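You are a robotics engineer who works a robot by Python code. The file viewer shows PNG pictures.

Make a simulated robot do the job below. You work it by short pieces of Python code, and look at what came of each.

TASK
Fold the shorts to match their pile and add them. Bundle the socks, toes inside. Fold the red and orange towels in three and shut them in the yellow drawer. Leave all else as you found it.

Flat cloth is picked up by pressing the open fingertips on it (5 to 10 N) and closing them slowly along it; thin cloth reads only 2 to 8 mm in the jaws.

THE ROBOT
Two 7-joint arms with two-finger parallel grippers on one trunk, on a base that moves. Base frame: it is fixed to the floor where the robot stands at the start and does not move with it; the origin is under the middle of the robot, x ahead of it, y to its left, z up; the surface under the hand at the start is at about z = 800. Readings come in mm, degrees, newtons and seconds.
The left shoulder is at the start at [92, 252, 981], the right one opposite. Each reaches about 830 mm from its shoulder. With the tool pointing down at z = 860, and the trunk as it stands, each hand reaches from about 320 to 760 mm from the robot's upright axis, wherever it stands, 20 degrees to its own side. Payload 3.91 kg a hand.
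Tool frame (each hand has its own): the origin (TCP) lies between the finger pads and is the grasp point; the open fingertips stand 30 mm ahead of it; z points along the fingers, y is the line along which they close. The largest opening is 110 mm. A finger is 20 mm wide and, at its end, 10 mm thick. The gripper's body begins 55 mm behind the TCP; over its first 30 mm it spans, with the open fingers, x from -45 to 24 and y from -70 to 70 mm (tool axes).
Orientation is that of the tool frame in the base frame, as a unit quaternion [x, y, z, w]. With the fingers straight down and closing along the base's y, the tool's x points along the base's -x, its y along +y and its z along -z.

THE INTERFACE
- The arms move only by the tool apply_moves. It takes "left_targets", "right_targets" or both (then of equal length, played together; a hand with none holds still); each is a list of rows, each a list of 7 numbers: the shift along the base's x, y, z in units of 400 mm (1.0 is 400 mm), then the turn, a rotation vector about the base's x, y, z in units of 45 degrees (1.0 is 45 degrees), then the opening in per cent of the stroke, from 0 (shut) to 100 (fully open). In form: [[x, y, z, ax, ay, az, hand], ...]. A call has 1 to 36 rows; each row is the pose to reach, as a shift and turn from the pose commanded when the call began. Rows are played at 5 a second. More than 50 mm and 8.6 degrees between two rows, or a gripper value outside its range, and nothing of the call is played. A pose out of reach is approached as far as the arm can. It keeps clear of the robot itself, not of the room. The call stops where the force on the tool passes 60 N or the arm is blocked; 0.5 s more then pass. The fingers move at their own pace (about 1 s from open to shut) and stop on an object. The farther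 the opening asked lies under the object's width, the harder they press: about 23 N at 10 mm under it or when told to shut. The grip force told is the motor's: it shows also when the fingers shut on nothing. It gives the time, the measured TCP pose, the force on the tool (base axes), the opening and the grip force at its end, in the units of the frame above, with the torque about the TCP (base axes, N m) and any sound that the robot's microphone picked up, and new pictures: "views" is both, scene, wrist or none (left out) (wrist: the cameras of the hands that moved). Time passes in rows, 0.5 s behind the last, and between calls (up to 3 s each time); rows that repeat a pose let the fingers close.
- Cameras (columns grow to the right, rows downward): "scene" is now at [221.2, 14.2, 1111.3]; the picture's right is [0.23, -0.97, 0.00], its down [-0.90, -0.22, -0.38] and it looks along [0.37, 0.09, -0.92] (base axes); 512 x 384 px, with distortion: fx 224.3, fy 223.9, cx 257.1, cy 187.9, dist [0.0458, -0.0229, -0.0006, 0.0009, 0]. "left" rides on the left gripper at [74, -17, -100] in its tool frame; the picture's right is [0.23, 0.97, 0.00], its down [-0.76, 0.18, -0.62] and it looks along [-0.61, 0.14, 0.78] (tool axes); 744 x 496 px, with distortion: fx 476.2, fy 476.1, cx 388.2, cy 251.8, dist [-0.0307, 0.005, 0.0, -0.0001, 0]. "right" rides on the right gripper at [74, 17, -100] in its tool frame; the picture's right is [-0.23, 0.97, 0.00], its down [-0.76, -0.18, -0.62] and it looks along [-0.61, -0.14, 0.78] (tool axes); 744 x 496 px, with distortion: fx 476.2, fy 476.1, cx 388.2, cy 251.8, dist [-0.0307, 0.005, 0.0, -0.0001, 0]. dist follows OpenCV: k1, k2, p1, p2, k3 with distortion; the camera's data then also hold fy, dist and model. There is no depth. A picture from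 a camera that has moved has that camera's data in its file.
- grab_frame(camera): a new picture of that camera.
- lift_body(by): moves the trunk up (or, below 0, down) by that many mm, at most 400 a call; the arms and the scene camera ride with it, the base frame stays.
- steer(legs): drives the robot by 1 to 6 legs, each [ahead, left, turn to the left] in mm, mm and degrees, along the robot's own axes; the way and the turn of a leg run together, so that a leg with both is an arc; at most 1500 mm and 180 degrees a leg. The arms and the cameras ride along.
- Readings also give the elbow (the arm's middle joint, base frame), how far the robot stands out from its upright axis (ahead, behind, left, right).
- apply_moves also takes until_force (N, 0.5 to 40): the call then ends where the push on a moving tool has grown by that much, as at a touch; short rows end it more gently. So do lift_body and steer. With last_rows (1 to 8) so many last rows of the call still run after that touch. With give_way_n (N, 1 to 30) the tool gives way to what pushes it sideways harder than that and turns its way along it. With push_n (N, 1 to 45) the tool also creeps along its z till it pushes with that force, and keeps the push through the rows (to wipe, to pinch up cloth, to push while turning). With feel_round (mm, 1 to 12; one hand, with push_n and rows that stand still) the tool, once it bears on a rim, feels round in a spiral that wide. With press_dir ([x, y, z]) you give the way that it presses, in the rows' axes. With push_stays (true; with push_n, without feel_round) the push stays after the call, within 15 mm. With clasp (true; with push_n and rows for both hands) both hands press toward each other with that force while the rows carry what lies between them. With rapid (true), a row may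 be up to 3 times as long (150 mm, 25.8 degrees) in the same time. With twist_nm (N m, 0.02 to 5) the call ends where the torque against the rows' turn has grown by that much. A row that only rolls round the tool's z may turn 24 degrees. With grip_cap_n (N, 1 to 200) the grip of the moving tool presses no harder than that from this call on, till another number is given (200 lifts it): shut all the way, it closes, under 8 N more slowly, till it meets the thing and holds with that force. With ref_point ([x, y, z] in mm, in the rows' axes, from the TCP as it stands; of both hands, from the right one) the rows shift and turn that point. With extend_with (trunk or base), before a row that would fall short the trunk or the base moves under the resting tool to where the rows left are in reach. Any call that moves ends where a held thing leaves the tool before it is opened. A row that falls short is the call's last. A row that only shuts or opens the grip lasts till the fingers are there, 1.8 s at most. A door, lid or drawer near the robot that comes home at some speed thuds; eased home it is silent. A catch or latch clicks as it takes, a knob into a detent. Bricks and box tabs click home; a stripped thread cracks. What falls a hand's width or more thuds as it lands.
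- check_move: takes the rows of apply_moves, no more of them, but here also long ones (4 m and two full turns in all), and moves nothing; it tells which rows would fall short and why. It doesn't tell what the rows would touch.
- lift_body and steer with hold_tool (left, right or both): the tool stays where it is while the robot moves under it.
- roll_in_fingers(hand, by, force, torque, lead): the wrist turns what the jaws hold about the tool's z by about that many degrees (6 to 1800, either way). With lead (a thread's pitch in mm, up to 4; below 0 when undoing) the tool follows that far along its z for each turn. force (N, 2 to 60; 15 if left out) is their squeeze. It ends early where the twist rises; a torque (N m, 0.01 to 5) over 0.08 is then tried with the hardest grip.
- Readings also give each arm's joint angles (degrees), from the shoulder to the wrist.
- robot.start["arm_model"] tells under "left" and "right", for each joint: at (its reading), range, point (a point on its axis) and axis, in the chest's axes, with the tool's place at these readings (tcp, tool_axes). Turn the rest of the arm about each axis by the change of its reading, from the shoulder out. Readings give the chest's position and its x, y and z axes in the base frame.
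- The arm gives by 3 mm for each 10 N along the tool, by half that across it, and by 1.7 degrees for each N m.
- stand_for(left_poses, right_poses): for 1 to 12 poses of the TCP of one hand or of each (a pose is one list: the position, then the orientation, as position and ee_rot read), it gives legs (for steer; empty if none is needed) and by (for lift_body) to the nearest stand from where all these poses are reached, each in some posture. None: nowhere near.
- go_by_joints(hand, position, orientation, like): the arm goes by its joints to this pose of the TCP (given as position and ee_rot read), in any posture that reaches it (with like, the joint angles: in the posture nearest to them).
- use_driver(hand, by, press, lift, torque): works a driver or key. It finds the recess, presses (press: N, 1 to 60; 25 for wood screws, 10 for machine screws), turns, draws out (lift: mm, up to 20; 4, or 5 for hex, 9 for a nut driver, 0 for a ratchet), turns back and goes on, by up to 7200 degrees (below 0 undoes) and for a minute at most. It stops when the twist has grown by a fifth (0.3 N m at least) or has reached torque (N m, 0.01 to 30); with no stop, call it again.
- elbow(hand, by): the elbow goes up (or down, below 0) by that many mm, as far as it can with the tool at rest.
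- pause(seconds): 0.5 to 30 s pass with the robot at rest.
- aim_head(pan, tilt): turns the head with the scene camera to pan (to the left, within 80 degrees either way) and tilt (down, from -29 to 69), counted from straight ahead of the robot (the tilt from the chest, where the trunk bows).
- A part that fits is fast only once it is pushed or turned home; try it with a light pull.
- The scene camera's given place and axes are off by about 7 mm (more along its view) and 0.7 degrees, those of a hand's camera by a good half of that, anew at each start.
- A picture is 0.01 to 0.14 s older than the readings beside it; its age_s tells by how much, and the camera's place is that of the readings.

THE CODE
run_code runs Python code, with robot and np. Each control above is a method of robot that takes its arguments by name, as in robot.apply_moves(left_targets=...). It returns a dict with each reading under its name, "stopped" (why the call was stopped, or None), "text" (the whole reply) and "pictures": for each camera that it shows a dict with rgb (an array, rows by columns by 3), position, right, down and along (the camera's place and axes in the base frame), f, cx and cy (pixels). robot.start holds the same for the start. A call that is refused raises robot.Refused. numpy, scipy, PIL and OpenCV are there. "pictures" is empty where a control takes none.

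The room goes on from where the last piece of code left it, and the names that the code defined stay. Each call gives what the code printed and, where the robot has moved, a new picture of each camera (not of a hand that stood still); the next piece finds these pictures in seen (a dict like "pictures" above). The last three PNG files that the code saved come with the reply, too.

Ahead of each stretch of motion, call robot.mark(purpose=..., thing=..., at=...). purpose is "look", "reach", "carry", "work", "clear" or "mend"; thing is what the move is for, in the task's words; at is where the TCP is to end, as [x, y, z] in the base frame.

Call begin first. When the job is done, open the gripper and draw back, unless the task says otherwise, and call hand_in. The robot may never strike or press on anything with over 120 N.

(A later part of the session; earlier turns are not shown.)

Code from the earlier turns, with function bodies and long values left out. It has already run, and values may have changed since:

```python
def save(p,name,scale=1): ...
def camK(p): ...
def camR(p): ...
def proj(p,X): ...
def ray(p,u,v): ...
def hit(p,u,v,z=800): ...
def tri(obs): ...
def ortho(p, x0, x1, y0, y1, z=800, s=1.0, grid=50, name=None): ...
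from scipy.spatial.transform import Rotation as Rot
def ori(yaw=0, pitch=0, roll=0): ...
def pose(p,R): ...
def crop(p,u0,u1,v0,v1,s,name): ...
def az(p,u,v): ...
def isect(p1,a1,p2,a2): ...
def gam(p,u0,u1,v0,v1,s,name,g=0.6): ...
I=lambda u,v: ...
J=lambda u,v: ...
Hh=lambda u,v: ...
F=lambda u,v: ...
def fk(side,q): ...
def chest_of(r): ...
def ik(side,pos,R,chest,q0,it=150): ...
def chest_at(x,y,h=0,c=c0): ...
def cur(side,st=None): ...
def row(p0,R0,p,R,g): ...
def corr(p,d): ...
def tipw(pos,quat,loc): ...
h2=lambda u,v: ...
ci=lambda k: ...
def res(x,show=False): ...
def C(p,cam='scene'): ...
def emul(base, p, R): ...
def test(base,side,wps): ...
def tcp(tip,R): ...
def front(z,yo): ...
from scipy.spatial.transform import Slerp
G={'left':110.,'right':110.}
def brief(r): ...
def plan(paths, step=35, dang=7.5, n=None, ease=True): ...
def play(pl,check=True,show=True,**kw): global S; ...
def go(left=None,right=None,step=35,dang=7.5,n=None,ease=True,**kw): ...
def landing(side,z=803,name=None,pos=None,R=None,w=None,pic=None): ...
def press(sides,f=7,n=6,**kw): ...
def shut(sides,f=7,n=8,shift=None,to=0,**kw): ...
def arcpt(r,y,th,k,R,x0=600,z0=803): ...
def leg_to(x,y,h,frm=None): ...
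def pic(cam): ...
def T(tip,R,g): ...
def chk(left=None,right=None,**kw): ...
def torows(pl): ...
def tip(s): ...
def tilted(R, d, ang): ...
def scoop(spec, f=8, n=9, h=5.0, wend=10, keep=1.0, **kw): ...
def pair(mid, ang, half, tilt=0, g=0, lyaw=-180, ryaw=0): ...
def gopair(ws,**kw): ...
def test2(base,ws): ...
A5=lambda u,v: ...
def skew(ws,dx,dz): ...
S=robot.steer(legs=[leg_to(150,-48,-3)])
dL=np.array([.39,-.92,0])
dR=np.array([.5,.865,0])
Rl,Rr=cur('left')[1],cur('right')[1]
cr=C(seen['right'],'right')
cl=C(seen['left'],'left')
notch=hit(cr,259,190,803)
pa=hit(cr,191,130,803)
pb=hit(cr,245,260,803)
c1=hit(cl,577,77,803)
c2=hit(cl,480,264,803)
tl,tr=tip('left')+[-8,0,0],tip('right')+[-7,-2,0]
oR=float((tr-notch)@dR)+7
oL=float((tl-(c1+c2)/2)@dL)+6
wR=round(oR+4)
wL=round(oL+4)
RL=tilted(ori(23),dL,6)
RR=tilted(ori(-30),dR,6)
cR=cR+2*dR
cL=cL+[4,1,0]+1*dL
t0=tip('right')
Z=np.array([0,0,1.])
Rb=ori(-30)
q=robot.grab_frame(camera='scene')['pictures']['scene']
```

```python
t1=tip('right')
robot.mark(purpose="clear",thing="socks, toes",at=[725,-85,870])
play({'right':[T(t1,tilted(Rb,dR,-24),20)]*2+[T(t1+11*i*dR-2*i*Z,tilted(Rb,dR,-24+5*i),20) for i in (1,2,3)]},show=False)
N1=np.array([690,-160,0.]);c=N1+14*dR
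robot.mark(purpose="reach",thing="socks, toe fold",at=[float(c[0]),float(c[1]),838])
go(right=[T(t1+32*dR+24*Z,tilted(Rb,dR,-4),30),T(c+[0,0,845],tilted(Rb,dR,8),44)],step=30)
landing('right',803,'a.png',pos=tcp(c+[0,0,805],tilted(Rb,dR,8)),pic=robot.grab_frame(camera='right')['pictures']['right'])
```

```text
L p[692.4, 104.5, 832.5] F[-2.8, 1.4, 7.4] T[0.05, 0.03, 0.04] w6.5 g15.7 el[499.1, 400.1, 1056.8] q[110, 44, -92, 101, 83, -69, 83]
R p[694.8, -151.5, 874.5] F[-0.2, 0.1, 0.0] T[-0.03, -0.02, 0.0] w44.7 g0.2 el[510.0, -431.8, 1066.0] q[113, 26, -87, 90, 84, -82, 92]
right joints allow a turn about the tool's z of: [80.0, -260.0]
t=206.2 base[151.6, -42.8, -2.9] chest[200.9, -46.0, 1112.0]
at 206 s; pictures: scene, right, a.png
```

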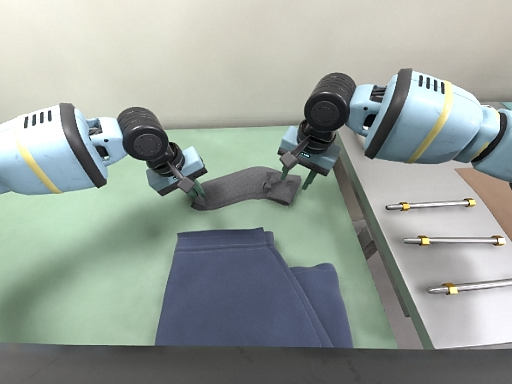

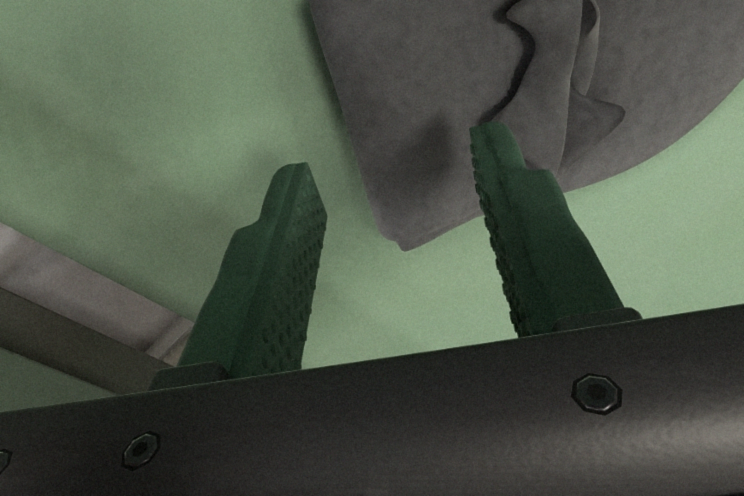

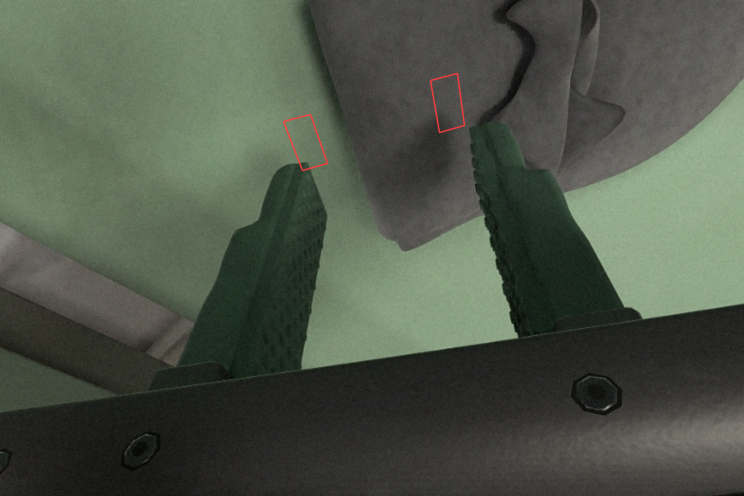

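```python
cr=C(seen['right'],'right');print('toe ends',hit(cr,625,115,812),hit(cr,598,20,812),hit(cr,570,90,820),'nose',hit(cr,345,120,810))
c=c+3*dR
go(right=[T(c+[0,0,814],tilted(Rb,dR,8),44)],n=3,show=False)
press(['right'],f=7,n=5)
scoop({'right':dR},f=7,h=7.5,wend=16,n=7)
```

```text
toe ends [759.4 -78.5 812. ] [721.2 -70.5 812. ] [729.8 -91.  820. ] nose [ 685.5 -153.6  810. ]
L p[692.4, 104.5, 832.5] F[-2.1, 1.0, 6.9] T[0.06, 0.01, 0.03] w6.5 g15.2 el[499.1, 400.1, 1056.8] q[110, 44, -92, 101, 83, -68, 83]
R p[697.4, -147.8, 834.0] F[-1.1, -0.8, 4.6] T[0.08, -0.09, 0.01] w44.7 g0.0 el[510.1, -423.9, 1044.7] q[109, 24, -89, 88, 80, -78, 91]
right joints allow a turn about the tool's z of: [80.0, -260.0]
t=208.5 base[151.5, -42.8, -2.9] chest[200.5, -46.1, 1112.0]
L p[692.4, 104.5, 832.5] F[-1.8, 0.7, 6.8] T[0.03, 0.03, 0.02] w6.5 g15.7 el[499.1, 400.1, 1056.8] q[110, 44, -92, 101, 83, -68, 83]
R p[702.2, -138.3, 833.9] F[0.0, 1.0, 8.1] T[0.14, -0.09, 0.01] w6.9 g19.7 el[500.1, -441.0, 1032.2] q[106, 27, -86, 92, 78, -71, 91]
right joints allow a turn about the tool's z of: [80.0, -260.0]
t=210.5 base[151.6, -42.8, -2.9] chest[200.4, -45.8, 1112.0]
at 211 s; pictures: scene, right
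```

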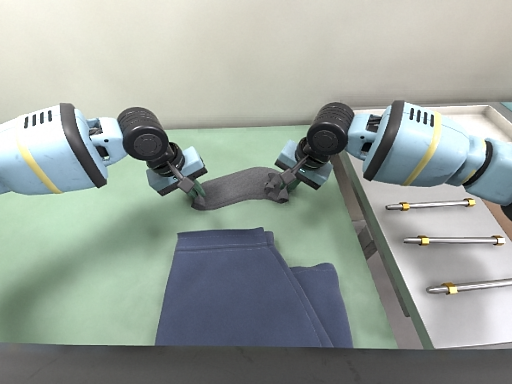

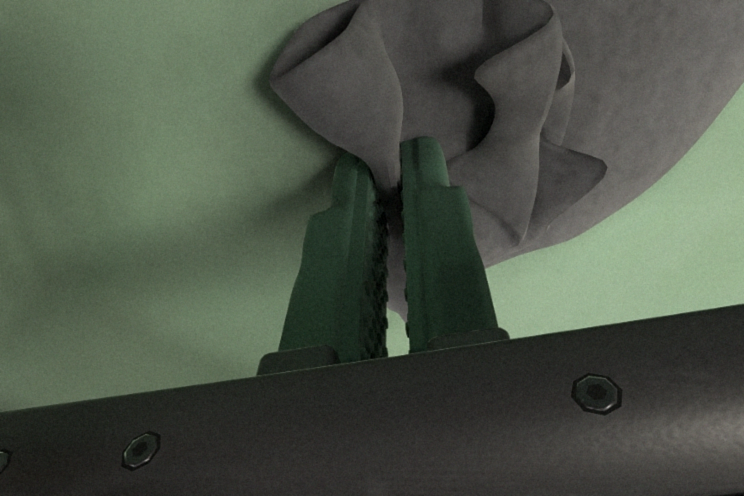

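```python
t0=tip('right');tl=tip('left');print(t0,tl)
def dv(yaw): return np.array([-np.sin(np.radians(yaw)),np.cos(np.radians(yaw)),0])
def TR(p,yaw,tilt,g): return T(p,tilted(ori(yaw),dv(yaw),tilt),g)
robot.mark(purpose="work",thing="socks, roll over the toes",at=[724,-12,862])
go(right=[TR([711,-123,838],-28,12,0),TR([728,-88,872],-15,4,0),TR([730,-48,866],2,-5,0),TR([725,-17,834],12,-10,0)],
   left=[T(tl+[0,0,6],tilted(ori(23),dL,22),0),T(tl+[0,0,10],tilted(ori(23),dL,32),0),T(tl+[0,0,12],tilted(ori(23),dL,40),0),T(tl+[0,0,12],tilted(ori(23),dL,42),0)],step=20)
q=robot.grab_frame(camera='scene')['pictures']['scene'];ortho(C(q),550,900,-220,220,z=812,s=2.8,name='a.png',grid=25);
```

```text
[ 706.7 -130.7  805.2] [695.5  97.5 803.5]
L p[688.0, 116.0, 834.5] F[-1.1, -0.3, 0.5] T[0.11, -0.07, 0.1] w6.3 g14.6 el[434.9, 458.8, 1028.0] q[97, 58, -84, 108, 89, -41, 69]
R p[724.2, -12.2, 859.4] F[-0.4, -0.3, -0.1] T[0.06, -0.06, -0.03] w6.5 g18.6 el[530.0, -222.9, 1075.9] q[115, -11, -94, 50, 82, -92, 46]
left joints allow a turn about the tool's z of: [240.0, -100.0]
right joints allow a turn about the tool's z of: [130.0, -210.0]
t=213.2 base[151.6, -42.8, -2.9] chest[201.3, -45.8, 1112.0]
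at 213 s; pictures: scene, right, left, a.png
```

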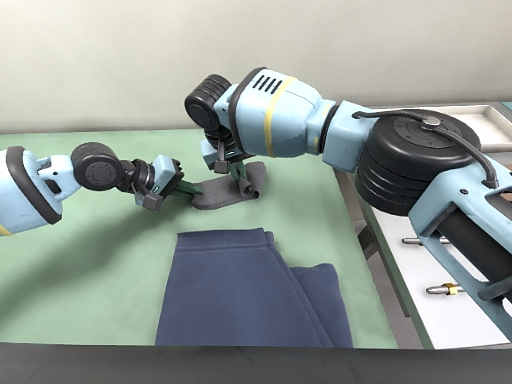

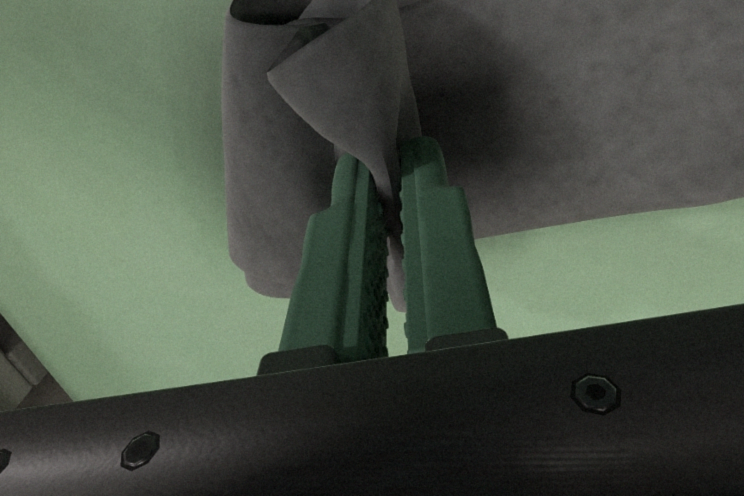

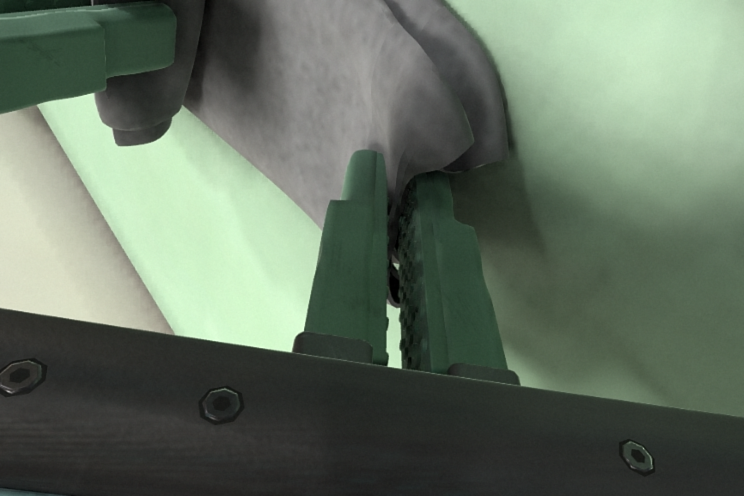

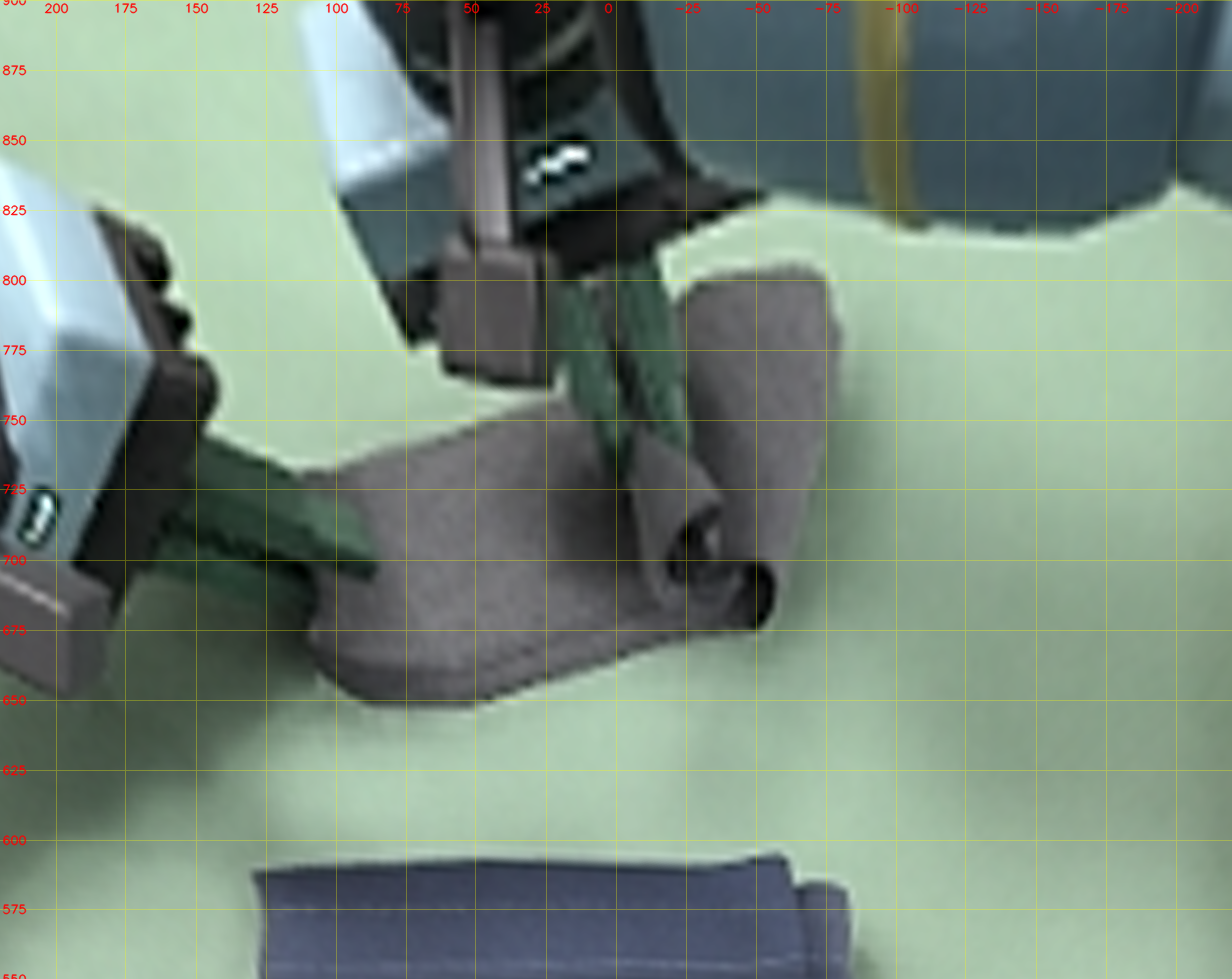

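```python
t1=tip('right');d=dv(12)
robot.mark(purpose="clear",thing="socks, roll",at=[690,-150,930])
play({'right':[TR(t1-3*Z,12,-10,20)]*2+[TR(t1+10*i*d-(3+2*i)*Z,12,-10+3*i,22) for i in (1,2,3)]},show=False)
go(right=[TR(t1+30*d+35*Z,12,5,25),TR([705,-110,885],12,22,30)],step=32)
q=robot.grab_frame(camera='scene')['pictures']['scene'];ortho(C(q),550,900,-220,220,z=812,s=2.8,name='a.png',grid=25);
```

```text
L p[688.2, 116.2, 834.4] F[-0.6, -0.8, 0.9] T[0.18, -0.01, 0.08] w6.3 g14.4 el[434.9, 458.8, 1028.0] q[97, 58, -84, 107, 89, -41, 69]
R p[707.4, -120.5, 912.7] F[-0.1, 0.3, 0.0] T[-0.05, 0.0, 0.01] w29.6 g0.0 el[515.1, -417.2, 1054.8] q[110, 23, -77, 80, 96, -83, 41]
right joints allow a turn about the tool's z of: [130.0, -210.0]
t=216.8 base[151.6, -42.8, -2.9] chest[201.3, -45.7, 1112.5]
at 217 s; pictures: scene, right, a.png
```

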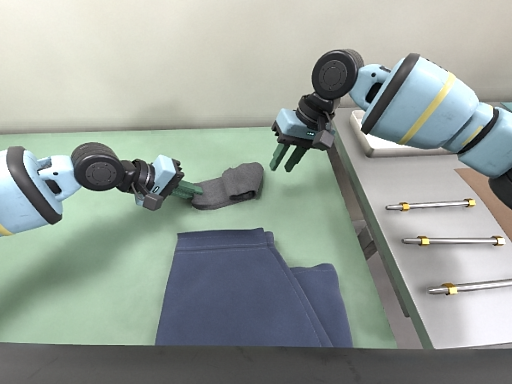

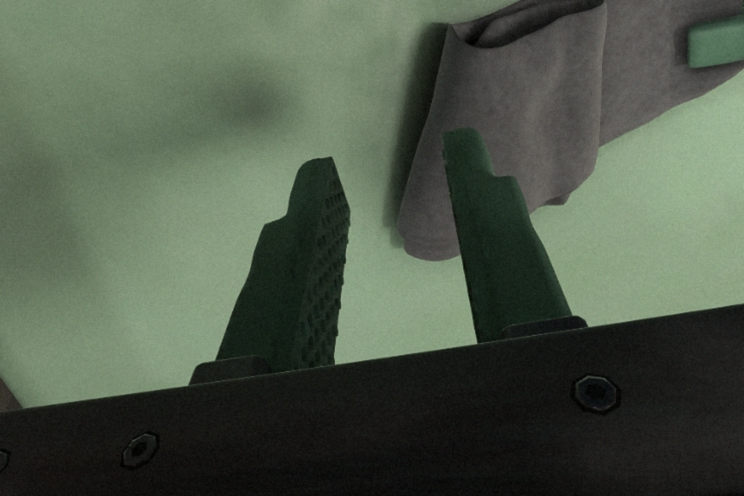

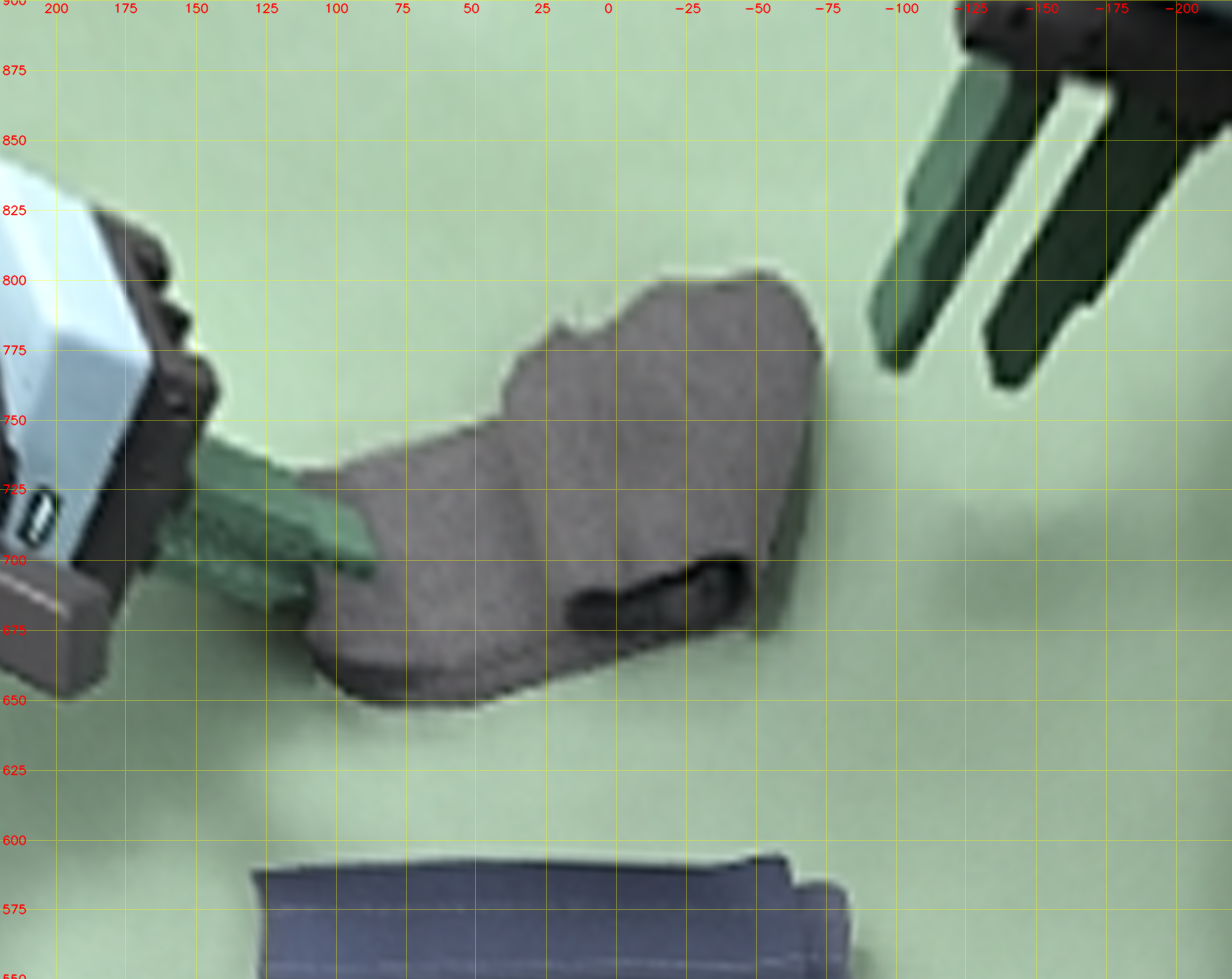

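```python
import inspect
print(brief(S))
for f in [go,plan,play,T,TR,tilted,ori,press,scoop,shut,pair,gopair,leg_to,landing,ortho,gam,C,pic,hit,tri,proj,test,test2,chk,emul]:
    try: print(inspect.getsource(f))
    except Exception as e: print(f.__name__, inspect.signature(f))
print(seen.keys())
```

```text
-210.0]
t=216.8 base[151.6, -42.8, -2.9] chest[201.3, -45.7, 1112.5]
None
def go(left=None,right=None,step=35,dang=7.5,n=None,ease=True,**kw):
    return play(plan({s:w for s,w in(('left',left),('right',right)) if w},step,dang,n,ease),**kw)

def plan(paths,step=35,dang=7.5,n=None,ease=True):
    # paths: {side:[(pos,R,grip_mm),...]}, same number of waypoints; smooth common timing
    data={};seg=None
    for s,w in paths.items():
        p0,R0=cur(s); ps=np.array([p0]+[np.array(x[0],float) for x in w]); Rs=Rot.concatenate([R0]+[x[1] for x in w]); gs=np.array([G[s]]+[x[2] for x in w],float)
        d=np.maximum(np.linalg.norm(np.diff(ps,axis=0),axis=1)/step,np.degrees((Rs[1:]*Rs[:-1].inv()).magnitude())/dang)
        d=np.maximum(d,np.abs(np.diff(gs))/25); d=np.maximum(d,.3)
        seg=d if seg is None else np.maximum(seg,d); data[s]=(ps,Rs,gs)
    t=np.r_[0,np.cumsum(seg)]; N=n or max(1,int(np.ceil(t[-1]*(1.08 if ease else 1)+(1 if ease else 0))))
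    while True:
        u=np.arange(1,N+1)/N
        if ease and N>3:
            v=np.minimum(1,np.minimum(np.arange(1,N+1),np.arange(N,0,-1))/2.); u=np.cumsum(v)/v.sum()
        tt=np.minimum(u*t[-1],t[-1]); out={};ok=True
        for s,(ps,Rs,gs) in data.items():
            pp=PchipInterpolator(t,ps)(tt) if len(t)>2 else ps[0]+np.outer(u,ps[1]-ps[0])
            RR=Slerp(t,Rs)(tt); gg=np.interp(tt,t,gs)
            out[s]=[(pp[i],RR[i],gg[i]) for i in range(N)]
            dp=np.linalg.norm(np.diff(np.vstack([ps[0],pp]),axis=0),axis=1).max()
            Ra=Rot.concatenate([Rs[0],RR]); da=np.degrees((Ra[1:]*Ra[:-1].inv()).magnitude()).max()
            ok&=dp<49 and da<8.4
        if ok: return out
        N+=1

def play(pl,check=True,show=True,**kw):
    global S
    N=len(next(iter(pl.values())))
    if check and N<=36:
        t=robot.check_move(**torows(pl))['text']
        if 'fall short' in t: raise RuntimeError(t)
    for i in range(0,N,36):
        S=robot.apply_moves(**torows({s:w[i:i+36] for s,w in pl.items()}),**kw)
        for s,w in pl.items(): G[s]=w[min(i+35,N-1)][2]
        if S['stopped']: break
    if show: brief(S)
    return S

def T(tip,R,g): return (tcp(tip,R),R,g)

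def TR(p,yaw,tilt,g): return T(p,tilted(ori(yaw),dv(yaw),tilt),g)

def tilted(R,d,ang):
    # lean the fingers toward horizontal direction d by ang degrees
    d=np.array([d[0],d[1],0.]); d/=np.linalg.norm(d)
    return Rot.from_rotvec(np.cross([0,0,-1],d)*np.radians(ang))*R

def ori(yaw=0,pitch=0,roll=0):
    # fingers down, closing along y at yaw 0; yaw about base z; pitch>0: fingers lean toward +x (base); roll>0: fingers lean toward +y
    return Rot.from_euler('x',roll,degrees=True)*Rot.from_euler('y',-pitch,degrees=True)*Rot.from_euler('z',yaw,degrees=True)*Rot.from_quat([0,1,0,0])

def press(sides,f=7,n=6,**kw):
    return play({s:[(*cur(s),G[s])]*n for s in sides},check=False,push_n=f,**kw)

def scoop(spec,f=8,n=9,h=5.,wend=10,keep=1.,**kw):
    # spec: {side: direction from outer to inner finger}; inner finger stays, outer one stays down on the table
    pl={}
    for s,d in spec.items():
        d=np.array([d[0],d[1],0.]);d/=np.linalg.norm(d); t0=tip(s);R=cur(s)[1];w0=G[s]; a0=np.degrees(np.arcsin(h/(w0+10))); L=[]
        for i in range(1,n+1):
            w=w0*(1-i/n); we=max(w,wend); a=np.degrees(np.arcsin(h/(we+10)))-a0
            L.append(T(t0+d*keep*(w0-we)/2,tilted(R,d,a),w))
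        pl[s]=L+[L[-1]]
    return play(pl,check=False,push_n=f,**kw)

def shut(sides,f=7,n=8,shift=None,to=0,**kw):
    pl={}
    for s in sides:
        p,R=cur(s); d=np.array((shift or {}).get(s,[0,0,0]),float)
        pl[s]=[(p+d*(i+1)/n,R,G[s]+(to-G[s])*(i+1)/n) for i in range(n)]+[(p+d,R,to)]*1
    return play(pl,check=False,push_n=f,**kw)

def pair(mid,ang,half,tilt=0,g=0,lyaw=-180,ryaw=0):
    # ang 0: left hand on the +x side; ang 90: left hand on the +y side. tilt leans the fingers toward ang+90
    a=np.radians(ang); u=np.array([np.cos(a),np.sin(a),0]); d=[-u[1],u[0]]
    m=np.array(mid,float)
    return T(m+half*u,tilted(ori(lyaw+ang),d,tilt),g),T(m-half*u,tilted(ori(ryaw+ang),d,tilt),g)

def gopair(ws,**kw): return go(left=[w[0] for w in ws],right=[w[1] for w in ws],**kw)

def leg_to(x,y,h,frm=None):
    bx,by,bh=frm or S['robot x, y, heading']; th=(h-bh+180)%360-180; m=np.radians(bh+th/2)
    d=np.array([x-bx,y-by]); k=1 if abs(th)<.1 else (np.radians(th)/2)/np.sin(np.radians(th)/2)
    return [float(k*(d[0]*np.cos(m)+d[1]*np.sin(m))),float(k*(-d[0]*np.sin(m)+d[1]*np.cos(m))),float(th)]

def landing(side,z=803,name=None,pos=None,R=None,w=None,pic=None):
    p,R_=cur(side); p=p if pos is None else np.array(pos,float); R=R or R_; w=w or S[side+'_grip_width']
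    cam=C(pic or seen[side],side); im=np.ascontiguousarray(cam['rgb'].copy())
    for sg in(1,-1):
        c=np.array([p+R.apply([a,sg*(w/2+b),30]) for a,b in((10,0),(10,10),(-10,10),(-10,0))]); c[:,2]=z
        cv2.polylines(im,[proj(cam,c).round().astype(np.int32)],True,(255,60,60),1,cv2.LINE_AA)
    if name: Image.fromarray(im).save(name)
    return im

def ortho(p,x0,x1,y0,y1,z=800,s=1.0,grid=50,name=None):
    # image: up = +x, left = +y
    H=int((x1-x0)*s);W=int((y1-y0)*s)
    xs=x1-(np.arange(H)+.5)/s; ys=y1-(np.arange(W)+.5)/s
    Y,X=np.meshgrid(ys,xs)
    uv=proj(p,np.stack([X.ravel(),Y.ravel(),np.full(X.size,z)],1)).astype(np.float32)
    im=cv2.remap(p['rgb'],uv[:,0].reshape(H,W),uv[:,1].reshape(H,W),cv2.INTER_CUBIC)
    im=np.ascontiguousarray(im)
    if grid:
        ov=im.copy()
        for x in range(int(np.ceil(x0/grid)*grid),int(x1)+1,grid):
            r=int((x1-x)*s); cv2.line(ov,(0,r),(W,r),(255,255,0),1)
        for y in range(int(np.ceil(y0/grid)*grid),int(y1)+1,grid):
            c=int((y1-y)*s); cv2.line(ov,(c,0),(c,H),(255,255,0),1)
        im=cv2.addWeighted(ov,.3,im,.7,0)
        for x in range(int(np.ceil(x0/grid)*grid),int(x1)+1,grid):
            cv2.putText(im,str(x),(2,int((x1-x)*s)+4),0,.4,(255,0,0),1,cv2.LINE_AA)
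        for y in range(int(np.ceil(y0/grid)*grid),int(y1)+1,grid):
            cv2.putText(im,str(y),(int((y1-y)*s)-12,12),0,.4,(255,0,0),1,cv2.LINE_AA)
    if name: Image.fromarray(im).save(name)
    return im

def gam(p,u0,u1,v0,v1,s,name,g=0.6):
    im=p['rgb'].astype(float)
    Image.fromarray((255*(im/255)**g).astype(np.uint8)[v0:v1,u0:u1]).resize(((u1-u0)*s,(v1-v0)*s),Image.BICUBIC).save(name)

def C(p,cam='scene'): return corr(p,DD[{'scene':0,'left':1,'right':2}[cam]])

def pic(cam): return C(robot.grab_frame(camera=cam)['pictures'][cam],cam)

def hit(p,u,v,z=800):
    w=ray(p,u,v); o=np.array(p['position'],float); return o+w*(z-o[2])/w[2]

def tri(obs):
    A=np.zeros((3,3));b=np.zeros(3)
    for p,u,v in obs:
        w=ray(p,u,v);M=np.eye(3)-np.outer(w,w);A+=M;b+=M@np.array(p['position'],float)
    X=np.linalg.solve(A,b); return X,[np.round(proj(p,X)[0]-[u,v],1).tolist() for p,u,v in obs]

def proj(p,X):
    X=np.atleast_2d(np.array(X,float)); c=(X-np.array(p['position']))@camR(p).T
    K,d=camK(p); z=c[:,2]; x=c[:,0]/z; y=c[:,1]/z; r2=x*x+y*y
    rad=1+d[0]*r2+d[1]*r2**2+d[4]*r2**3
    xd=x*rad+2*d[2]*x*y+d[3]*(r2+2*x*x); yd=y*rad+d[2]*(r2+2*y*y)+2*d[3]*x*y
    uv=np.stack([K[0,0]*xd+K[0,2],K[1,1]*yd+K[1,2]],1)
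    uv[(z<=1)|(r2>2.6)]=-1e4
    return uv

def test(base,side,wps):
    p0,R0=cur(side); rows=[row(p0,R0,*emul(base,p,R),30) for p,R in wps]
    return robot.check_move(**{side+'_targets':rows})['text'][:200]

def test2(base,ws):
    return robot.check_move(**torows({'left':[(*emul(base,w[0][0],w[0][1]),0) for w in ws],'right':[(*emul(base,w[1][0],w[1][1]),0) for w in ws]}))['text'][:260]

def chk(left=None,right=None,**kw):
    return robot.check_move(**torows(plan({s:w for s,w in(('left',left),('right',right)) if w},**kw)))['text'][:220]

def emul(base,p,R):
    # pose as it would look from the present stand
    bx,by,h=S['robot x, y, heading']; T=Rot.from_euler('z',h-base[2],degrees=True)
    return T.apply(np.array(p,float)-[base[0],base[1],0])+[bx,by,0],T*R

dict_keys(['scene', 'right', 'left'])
at 217 s; pictures: none, as the robot has not moved
```

```python
brief(S)
print(tip('left'),tip('right'),G)
sc=C(seen['scene']); 
gam(seen['scene'],150,400,60,260,4,'a.png',0.8)
gam(seen['left'],0,744,0,496,1,'b.png',0.7)
gam(seen['right'],0,744,0,496,1,'c.png',0.7)
```

```text
L p[688.2, 116.2, 834.4] F[-0.6, -0.8, 0.9] T[0.18, -0.01, 0.08] w6.3 g14.4 el[434.9, 458.8, 1028.0] q[97, 58, -84, 107, 89, -41, 69]
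R p[707.4, -120.5, 912.7] F[-0.1, 0.3, 0.0] T[-0.05, 0.0, 0.01] w29.6 g0.0 el[515.1, -417.2, 1054.8] q[110, 23, -77, 80, 96, -83, 41]
right joints allow a turn about the tool's z of: [130.0, -210.0]
t=216.8 base[151.6, -42.8, -2.9] chest[201.3, -45.7, 1112.5]
[696.   97.7 812.1] [ 705.  -109.4  884.9] {'left': np.float64(0.0), 'right': np.float64(30.0)}
at 217 s; pictures: a.png, b.png, c.png
```

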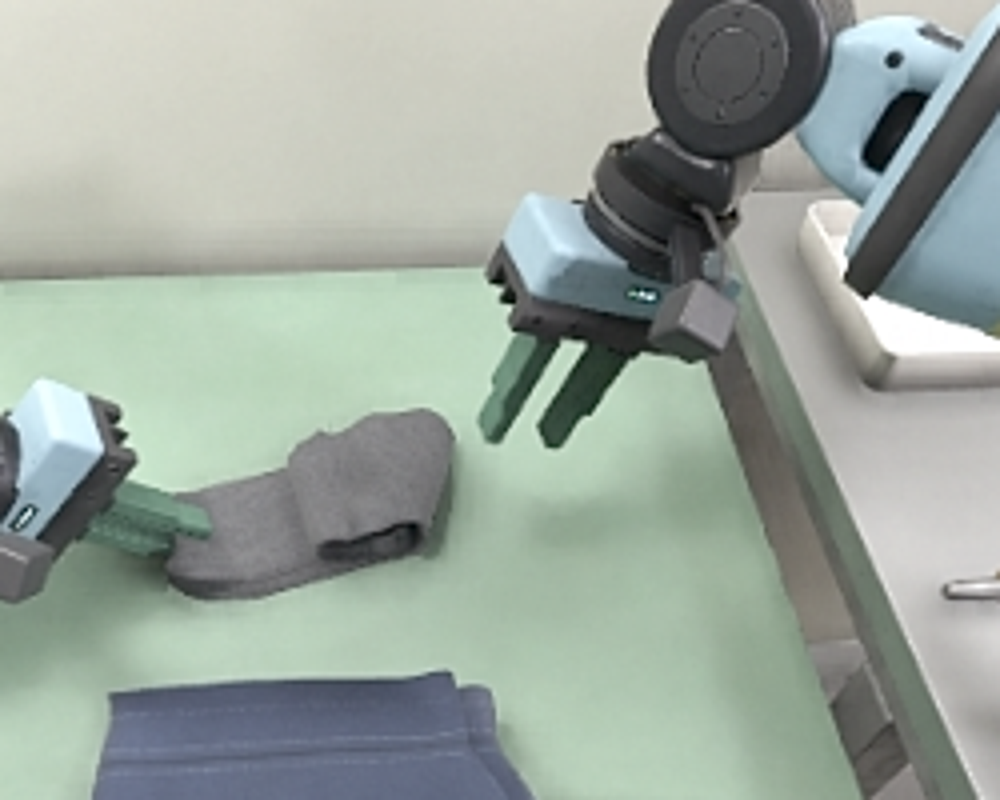

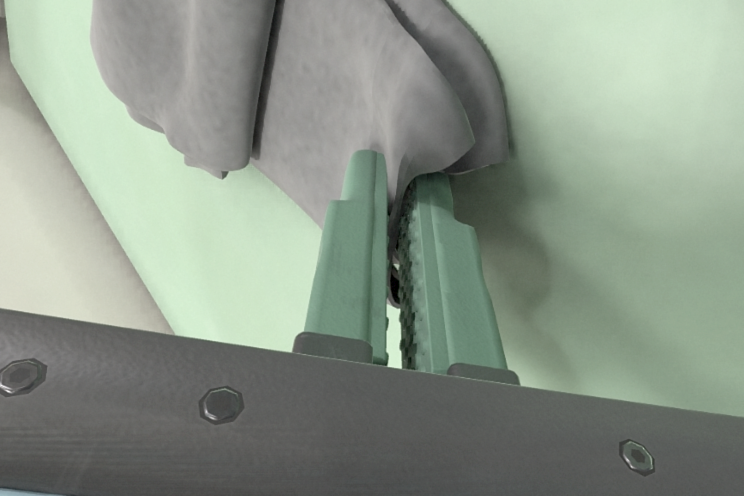

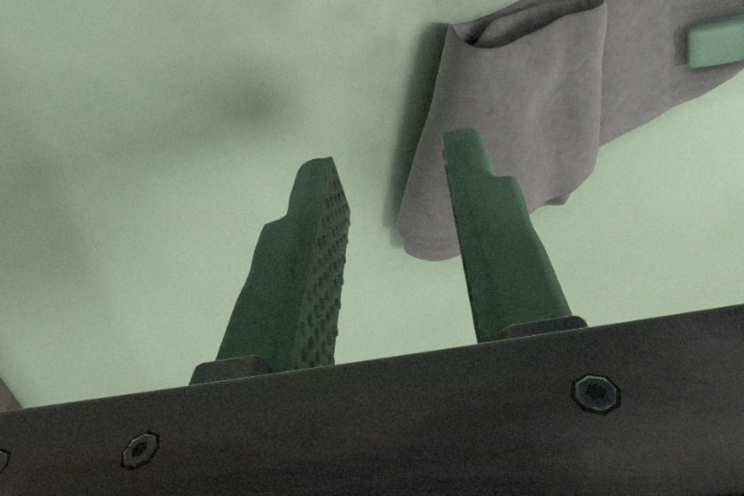

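```python
d2=np.array([.28,-.96,0])
def RL(t): return tilted(ori(20),d2,t)
Lw=[T([700,84,838],tilted(ori(22),dL,34),0),T([706,58,862],RL(20),0),T([713,28,872],RL(4),0),T([719,2,864],RL(-12),0),T([722,-9,848],RL(-24),0)]
p0,R0=cur('right'); Rr=ori(0,10,0)
Rw=[(p0+np.array([-25,-35,30]),Slerp([0,1],Rot.concatenate([R0,Rr]))(.2),30),
    (p0+np.array([-65,-75,55]),Slerp([0,1],Rot.concatenate([R0,Rr]))(.45),30),
    (p0+np.array([-105,-110,70]),Slerp([0,1],Rot.concatenate([R0,Rr]))(.7),30),
    (p0+np.array([-140,-140,80]),Slerp([0,1],Rot.concatenate([R0,Rr]))(.9),30),
    (p0+np.array([-160,-155,85]),Rr,30)]
print(chk(left=Lw,right=Rw,step=35,dang=6))
robot.mark(purpose='work',thing='socks',at=[float(x) for x in Lw[-1][0]])
go(left=Lw,right=Rw,step=35,dang=6)
```

```text
every row is in reach
L p[725.6, -21.6, 875.1] F[0.2, 0.6, -0.2] T[-0.07, 0.01, 0.0] w5.0 g22.8 el[560.0, 145.2, 1096.0] q[119, -2, -102, 54, 90, -104, 78]
R p[547.8, -276.3, 997.5] F[-0.2, 0.0, -0.4] T[0.0, -0.04, 0.01] w29.6 g0.0 el[411.9, -561.0, 1119.0] q[122, 54, -76, 131, 92, -98, 74]
left joints allow a turn about the tool's z of: [250.0, -90.0]
right joints allow a turn about the tool's z of: [90.0, -240.0]
t=219.9 base[151.5, -42.8, -2.9] chest[201.0, -46.2, 1113.6]
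at 220 s; pictures: scene, right, left
```

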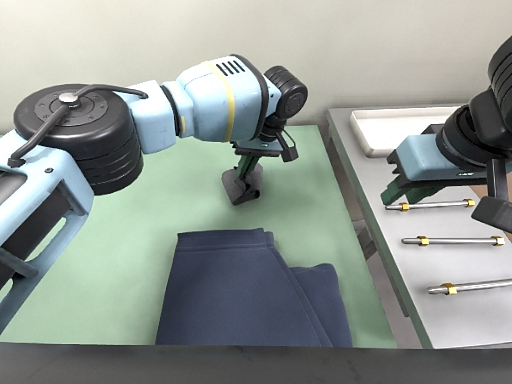

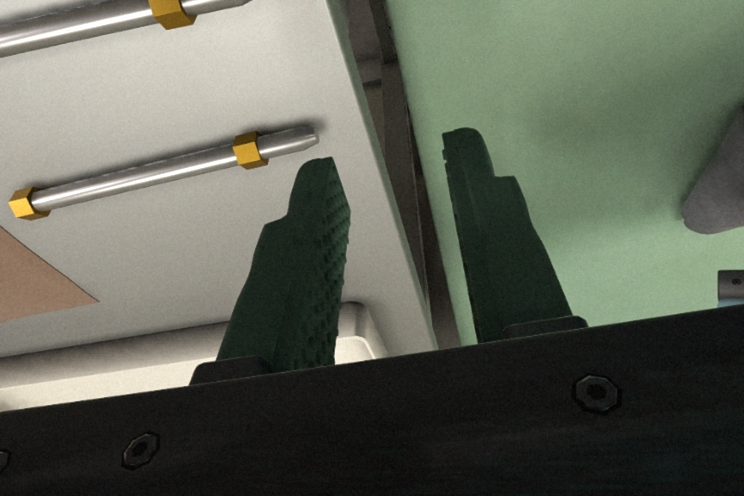

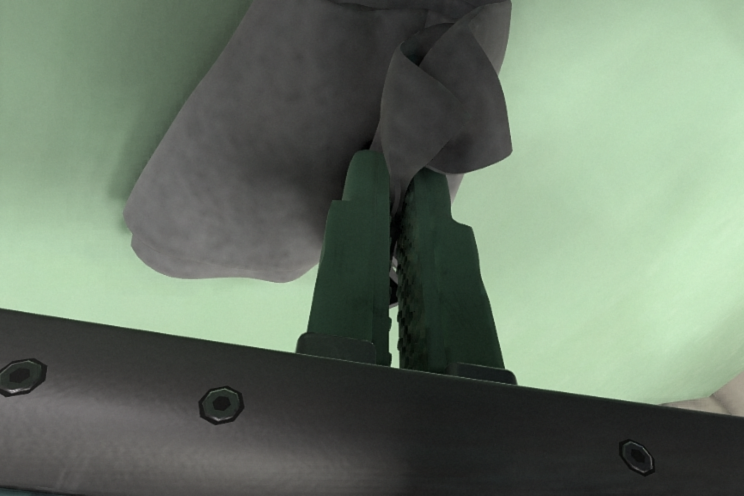

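```python
gam(seen['scene'],205,305,135,220,9,'a.png',0.65)
gam(seen['left'],100,600,0,320,2,'b.png',0.6)
cl=C(seen['left'],'left')
for u,v,z in [(512,152,830),(510,5,815),(125,215,815),(250,0,815),(440,25,850),(400,45,850),(285,282,815),(465,178,812)]: print(u,v,hit(cl,u,v,z).round())
sc=C(seen['scene'])
for u,v in [(222,177),(233,204),(259,196),(262,168),(245,190)]: print(hit(sc,u,v,815).round())
print(tip('left'))
```

```text
512 152 [702.  45. 830.]
510 5 [663.  16. 815.]
125 215 [777. -69. 815.]
250 0 [700. -59. 815.]
440 25 [678. -27. 850.]
400 45 [686. -34. 850.]
285 282 [796.  -3. 815.]
465 178 [725.  52. 812.]
[747.  38. 815.]
[659.   7. 815.]
[680. -57. 815.]
[775. -70. 815.]
[701. -23. 815.]
[722.4  -9.7 847.7]
at 220 s; pictures: a.png, b.png
```

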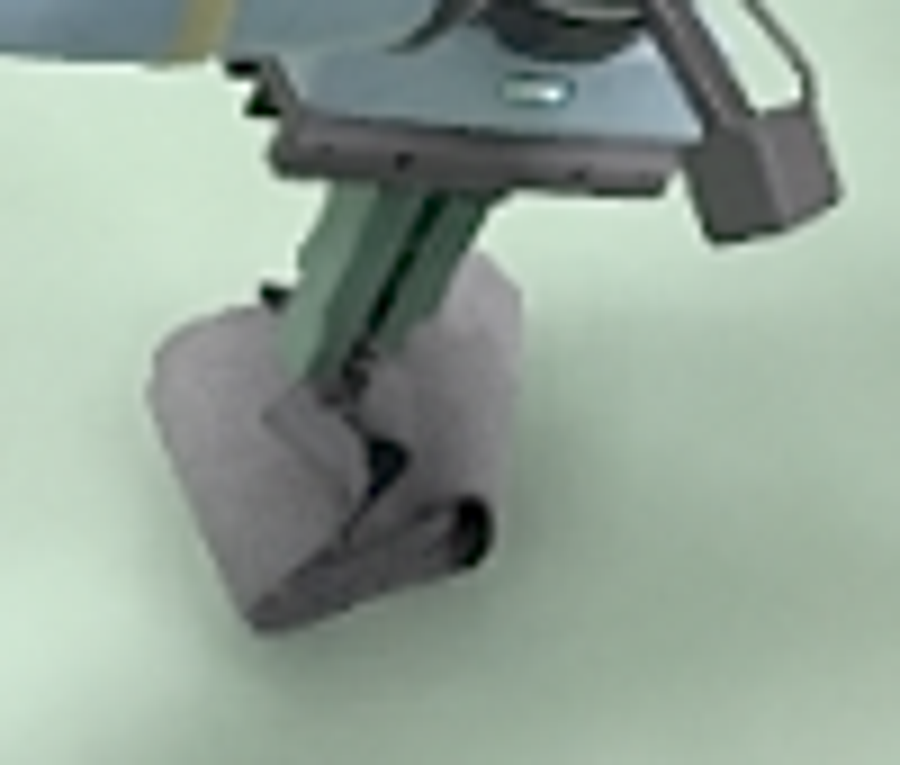

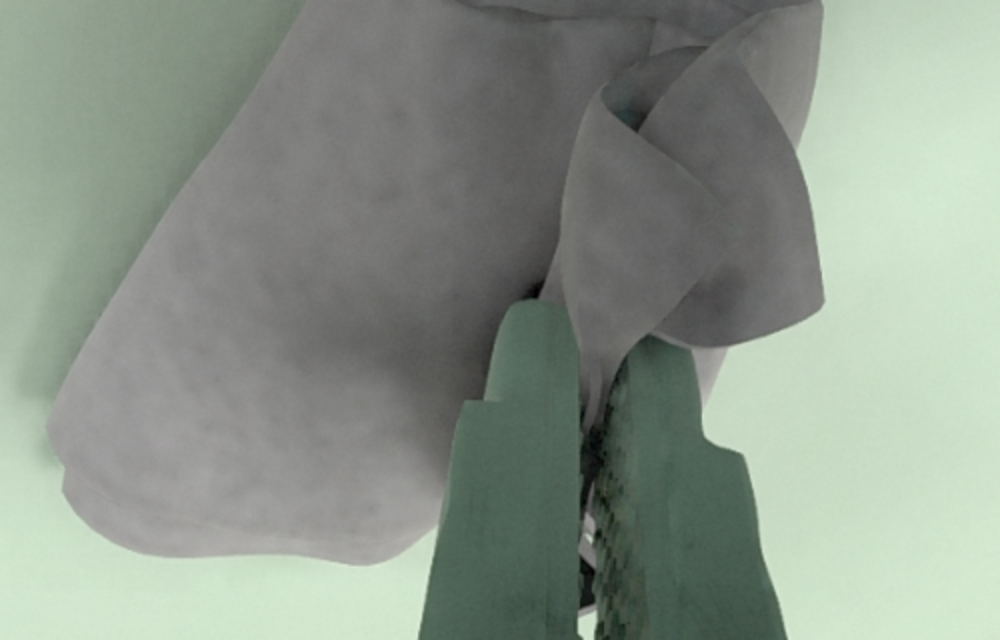

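```python
Lw=[T([726,-20,843],RL(-30),0),T([728,-27,836],RL(-36),0)]
print(chk(left=Lw,step=20,dang=5))
robot.mark(purpose='work',thing='socks',at=[float(x) for x in Lw[-1][0]])
go(left=Lw,step=20,dang=5)
```

```text
left hand would fall short: row 3, 4 (row 3: the arm would meet the robot's body; short by 4.0 mm and 2.0 degrees; no clear posture reaches the last pose from here; it does with the base 100.0 mm ahead and 0.0 to the lef
Traceback (most recent call last):
  File "code82", line 4, in <module>
    go(left=Lw,step=20,dang=5)
    ~~^^^^^^^^^^^^^^^^^^^^^^^^
  File "code24", line 51, in go
    return play(plan({s:w for s,w in(('left',left),('right',right)) if w},step,dang,n,ease),**kw)
  File "code24", line 43, in play
    if 'fall short' in t: raise RuntimeError(t)
                          ^^^^^^^^^^^^^^^^^^^^^
RuntimeError: left hand would fall short: row 3, 4 (row 3: the arm would meet the robot's body; short by 4.0 mm and 2.0 degrees; no clear posture reaches the last pose from here; it does with the base 100.0 mm ahead and 0.0 to the left; it does with the tool turned by [-7.0, -12.0, -7.0] degrees about the base axes; with extend_with the robot looks for a place from which the rows are in reach)
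at 220 s; pictures: scene
```

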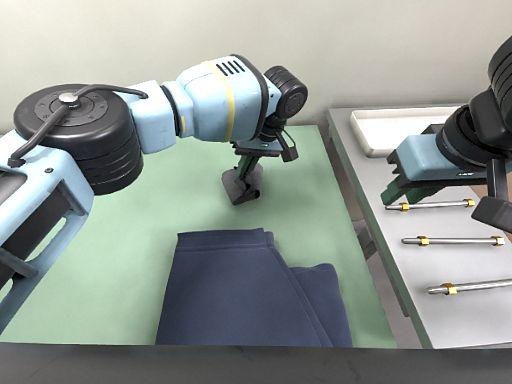

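```python
def RL2(t,p): return tilted(ori(20,p),d2,t)
Lw=[T([726,-20,843],RL2(-28,6),0),T([728,-27,837],RL2(-33,12),0)]
print(chk(left=Lw,step=20,dang=5))
print(chk(left=Lw+[T([736,-55,842],RL2(-30,18),20),T([738,-68,865],RL2(-20,18),20)],step=20,dang=5))
robot.mark(purpose='work',thing='socks',at=[float(x) for x in Lw[-1][0]])
go(left=Lw,step=20,dang=5)
```

```text
every row is in reach
every row is in reach
L p[726.2, -42.3, 863.0] F[-0.3, 0.2, 0.3] T[-0.02, -0.02, -0.02] w5.0 g23.3 el[553.0, 112.1, 1091.9] q[119, -8, -107, 53, 83, -103, 79]
R p[547.9, -276.2, 997.4] F[-0.3, 0.2, -0.2] T[-0.02, -0.05, 0.0] w29.6 g0.0 el[412.0, -560.0, 1118.9] q[122, 54, -76, 131, 92, -98, 74]
left joints allow a turn about the tool's z of: [250.0, -90.0]
t=221.2 base[151.6, -42.8, -2.9] chest[201.0, -46.2, 1113.6]
at 221 s; pictures: scene, left
```

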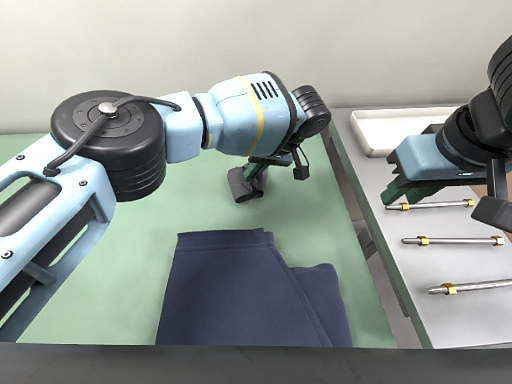

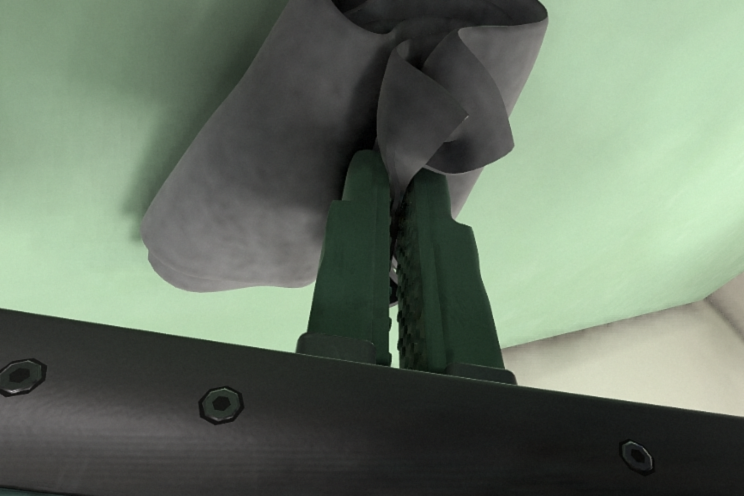

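```python
gam(seen['scene'],205,305,135,220,9,'a.png',0.65)
gam(seen['left'],100,600,0,320,2,'b.png',0.6)
cl=C(seen['left'],'left')
for u,v,z in [(514,148,850),(546,12,820),(142,230,815),(288,0,815),(460,28,850),(400,42,850),(300,288,815),(455,215,815)]: print(u,v,hit(cl,u,v,z).round())
print(tip('left'))
```

```text
514 148 [699.  -8. 850.]
546 12 [670.   4. 820.]
142 230 [775. -85. 815.]
288 0 [695. -68. 815.]
460 28 [676. -51. 850.]
400 42 [683. -62. 850.]
300 288 [810. -14. 815.]
455 215 [759.  45. 815.]
[727.7 -26.8 837.4]
at 221 s; pictures: a.png, b.png
```

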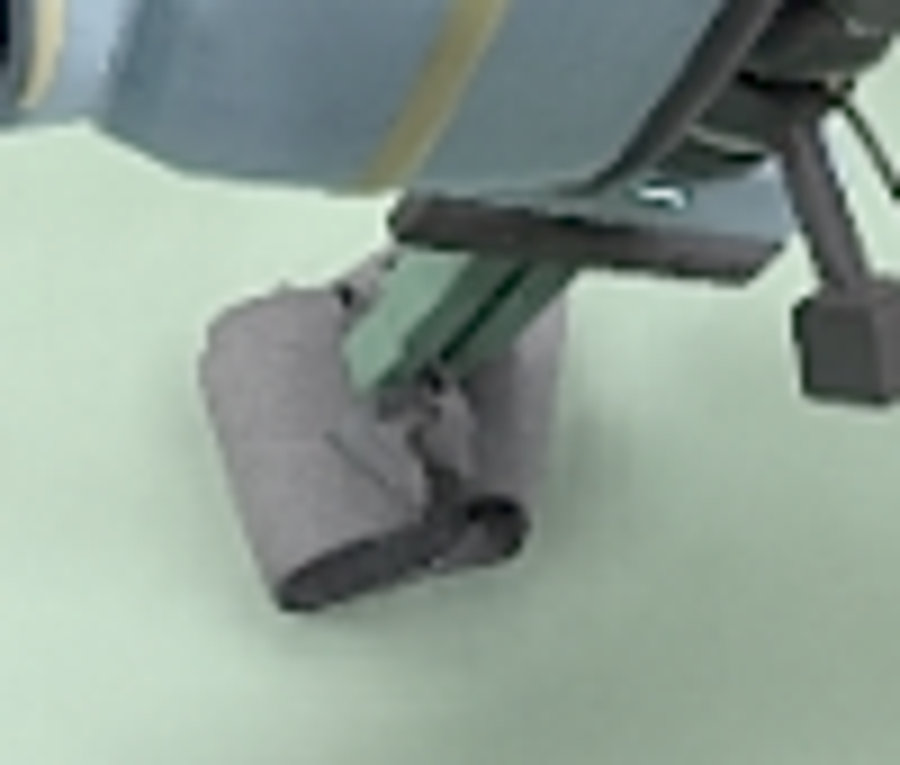

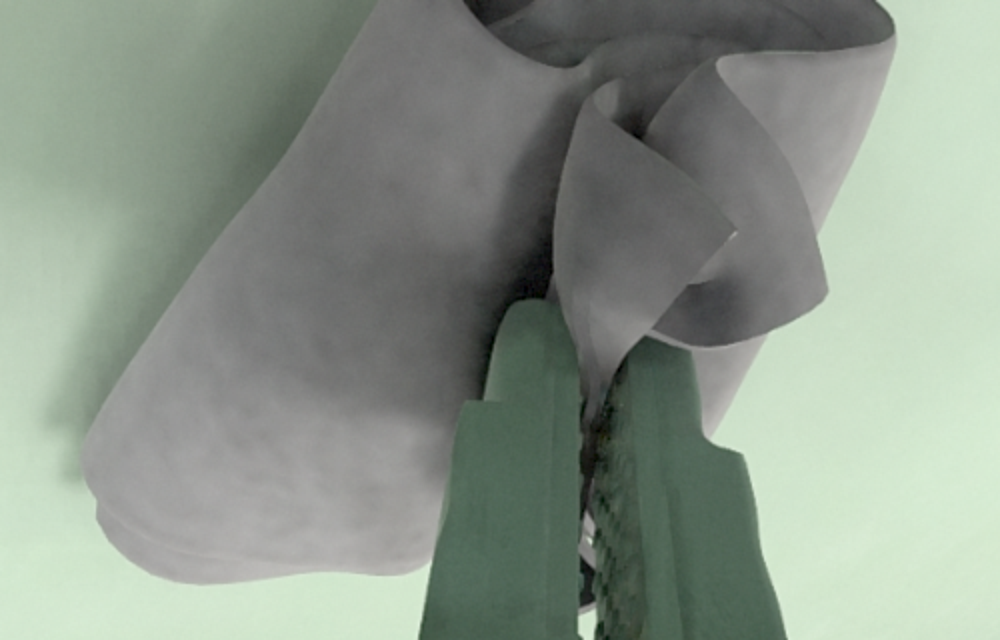

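```python
Lw=[T([729,-30,839],RL2(-32,12),15),T([733,-45,839],RL2(-26,14),17),T([739,-65,839],RL2(-18,16),17),T([742,-80,848],RL2(-12,16),17),T([735,-70,890],RL2(-4,16),20),T([715,-5,935],RL2(6,16),25)]
print(chk(left=Lw,step=25,dang=5))
robot.mark(purpose='clear',thing='socks',at=[float(x) for x in Lw[-1][0]])
go(left=Lw,step=25,dang=5)
gam(robot.grab_frame(camera='scene')['pictures']['scene'],205,305,135,220,9,'a.png',0.65)
```

```text
every row is in reach
L p[705.4, -1.4, 964.0] F[-0.7, 0.0, 0.2] T[-0.01, -0.07, 0.0] w24.4 g0.2 el[547.2, 309.2, 1141.0] q[126, 26, -92, 100, 80, -80, 99]
R p[547.8, -276.2, 997.1] F[-0.3, 0.1, -0.5] T[0.0, -0.03, 0.01] w29.6 g0.1 el[412.0, -561.0, 1122.1] q[122, 54, -77, 131, 92, -98, 74]
left joints allow a turn about the tool's z of: [270.0, -70.0]
t=224.1 base[151.6, -42.8, -2.9] chest[201.0, -46.2, 1113.8]
at 224 s; pictures: scene, left, a.png
```

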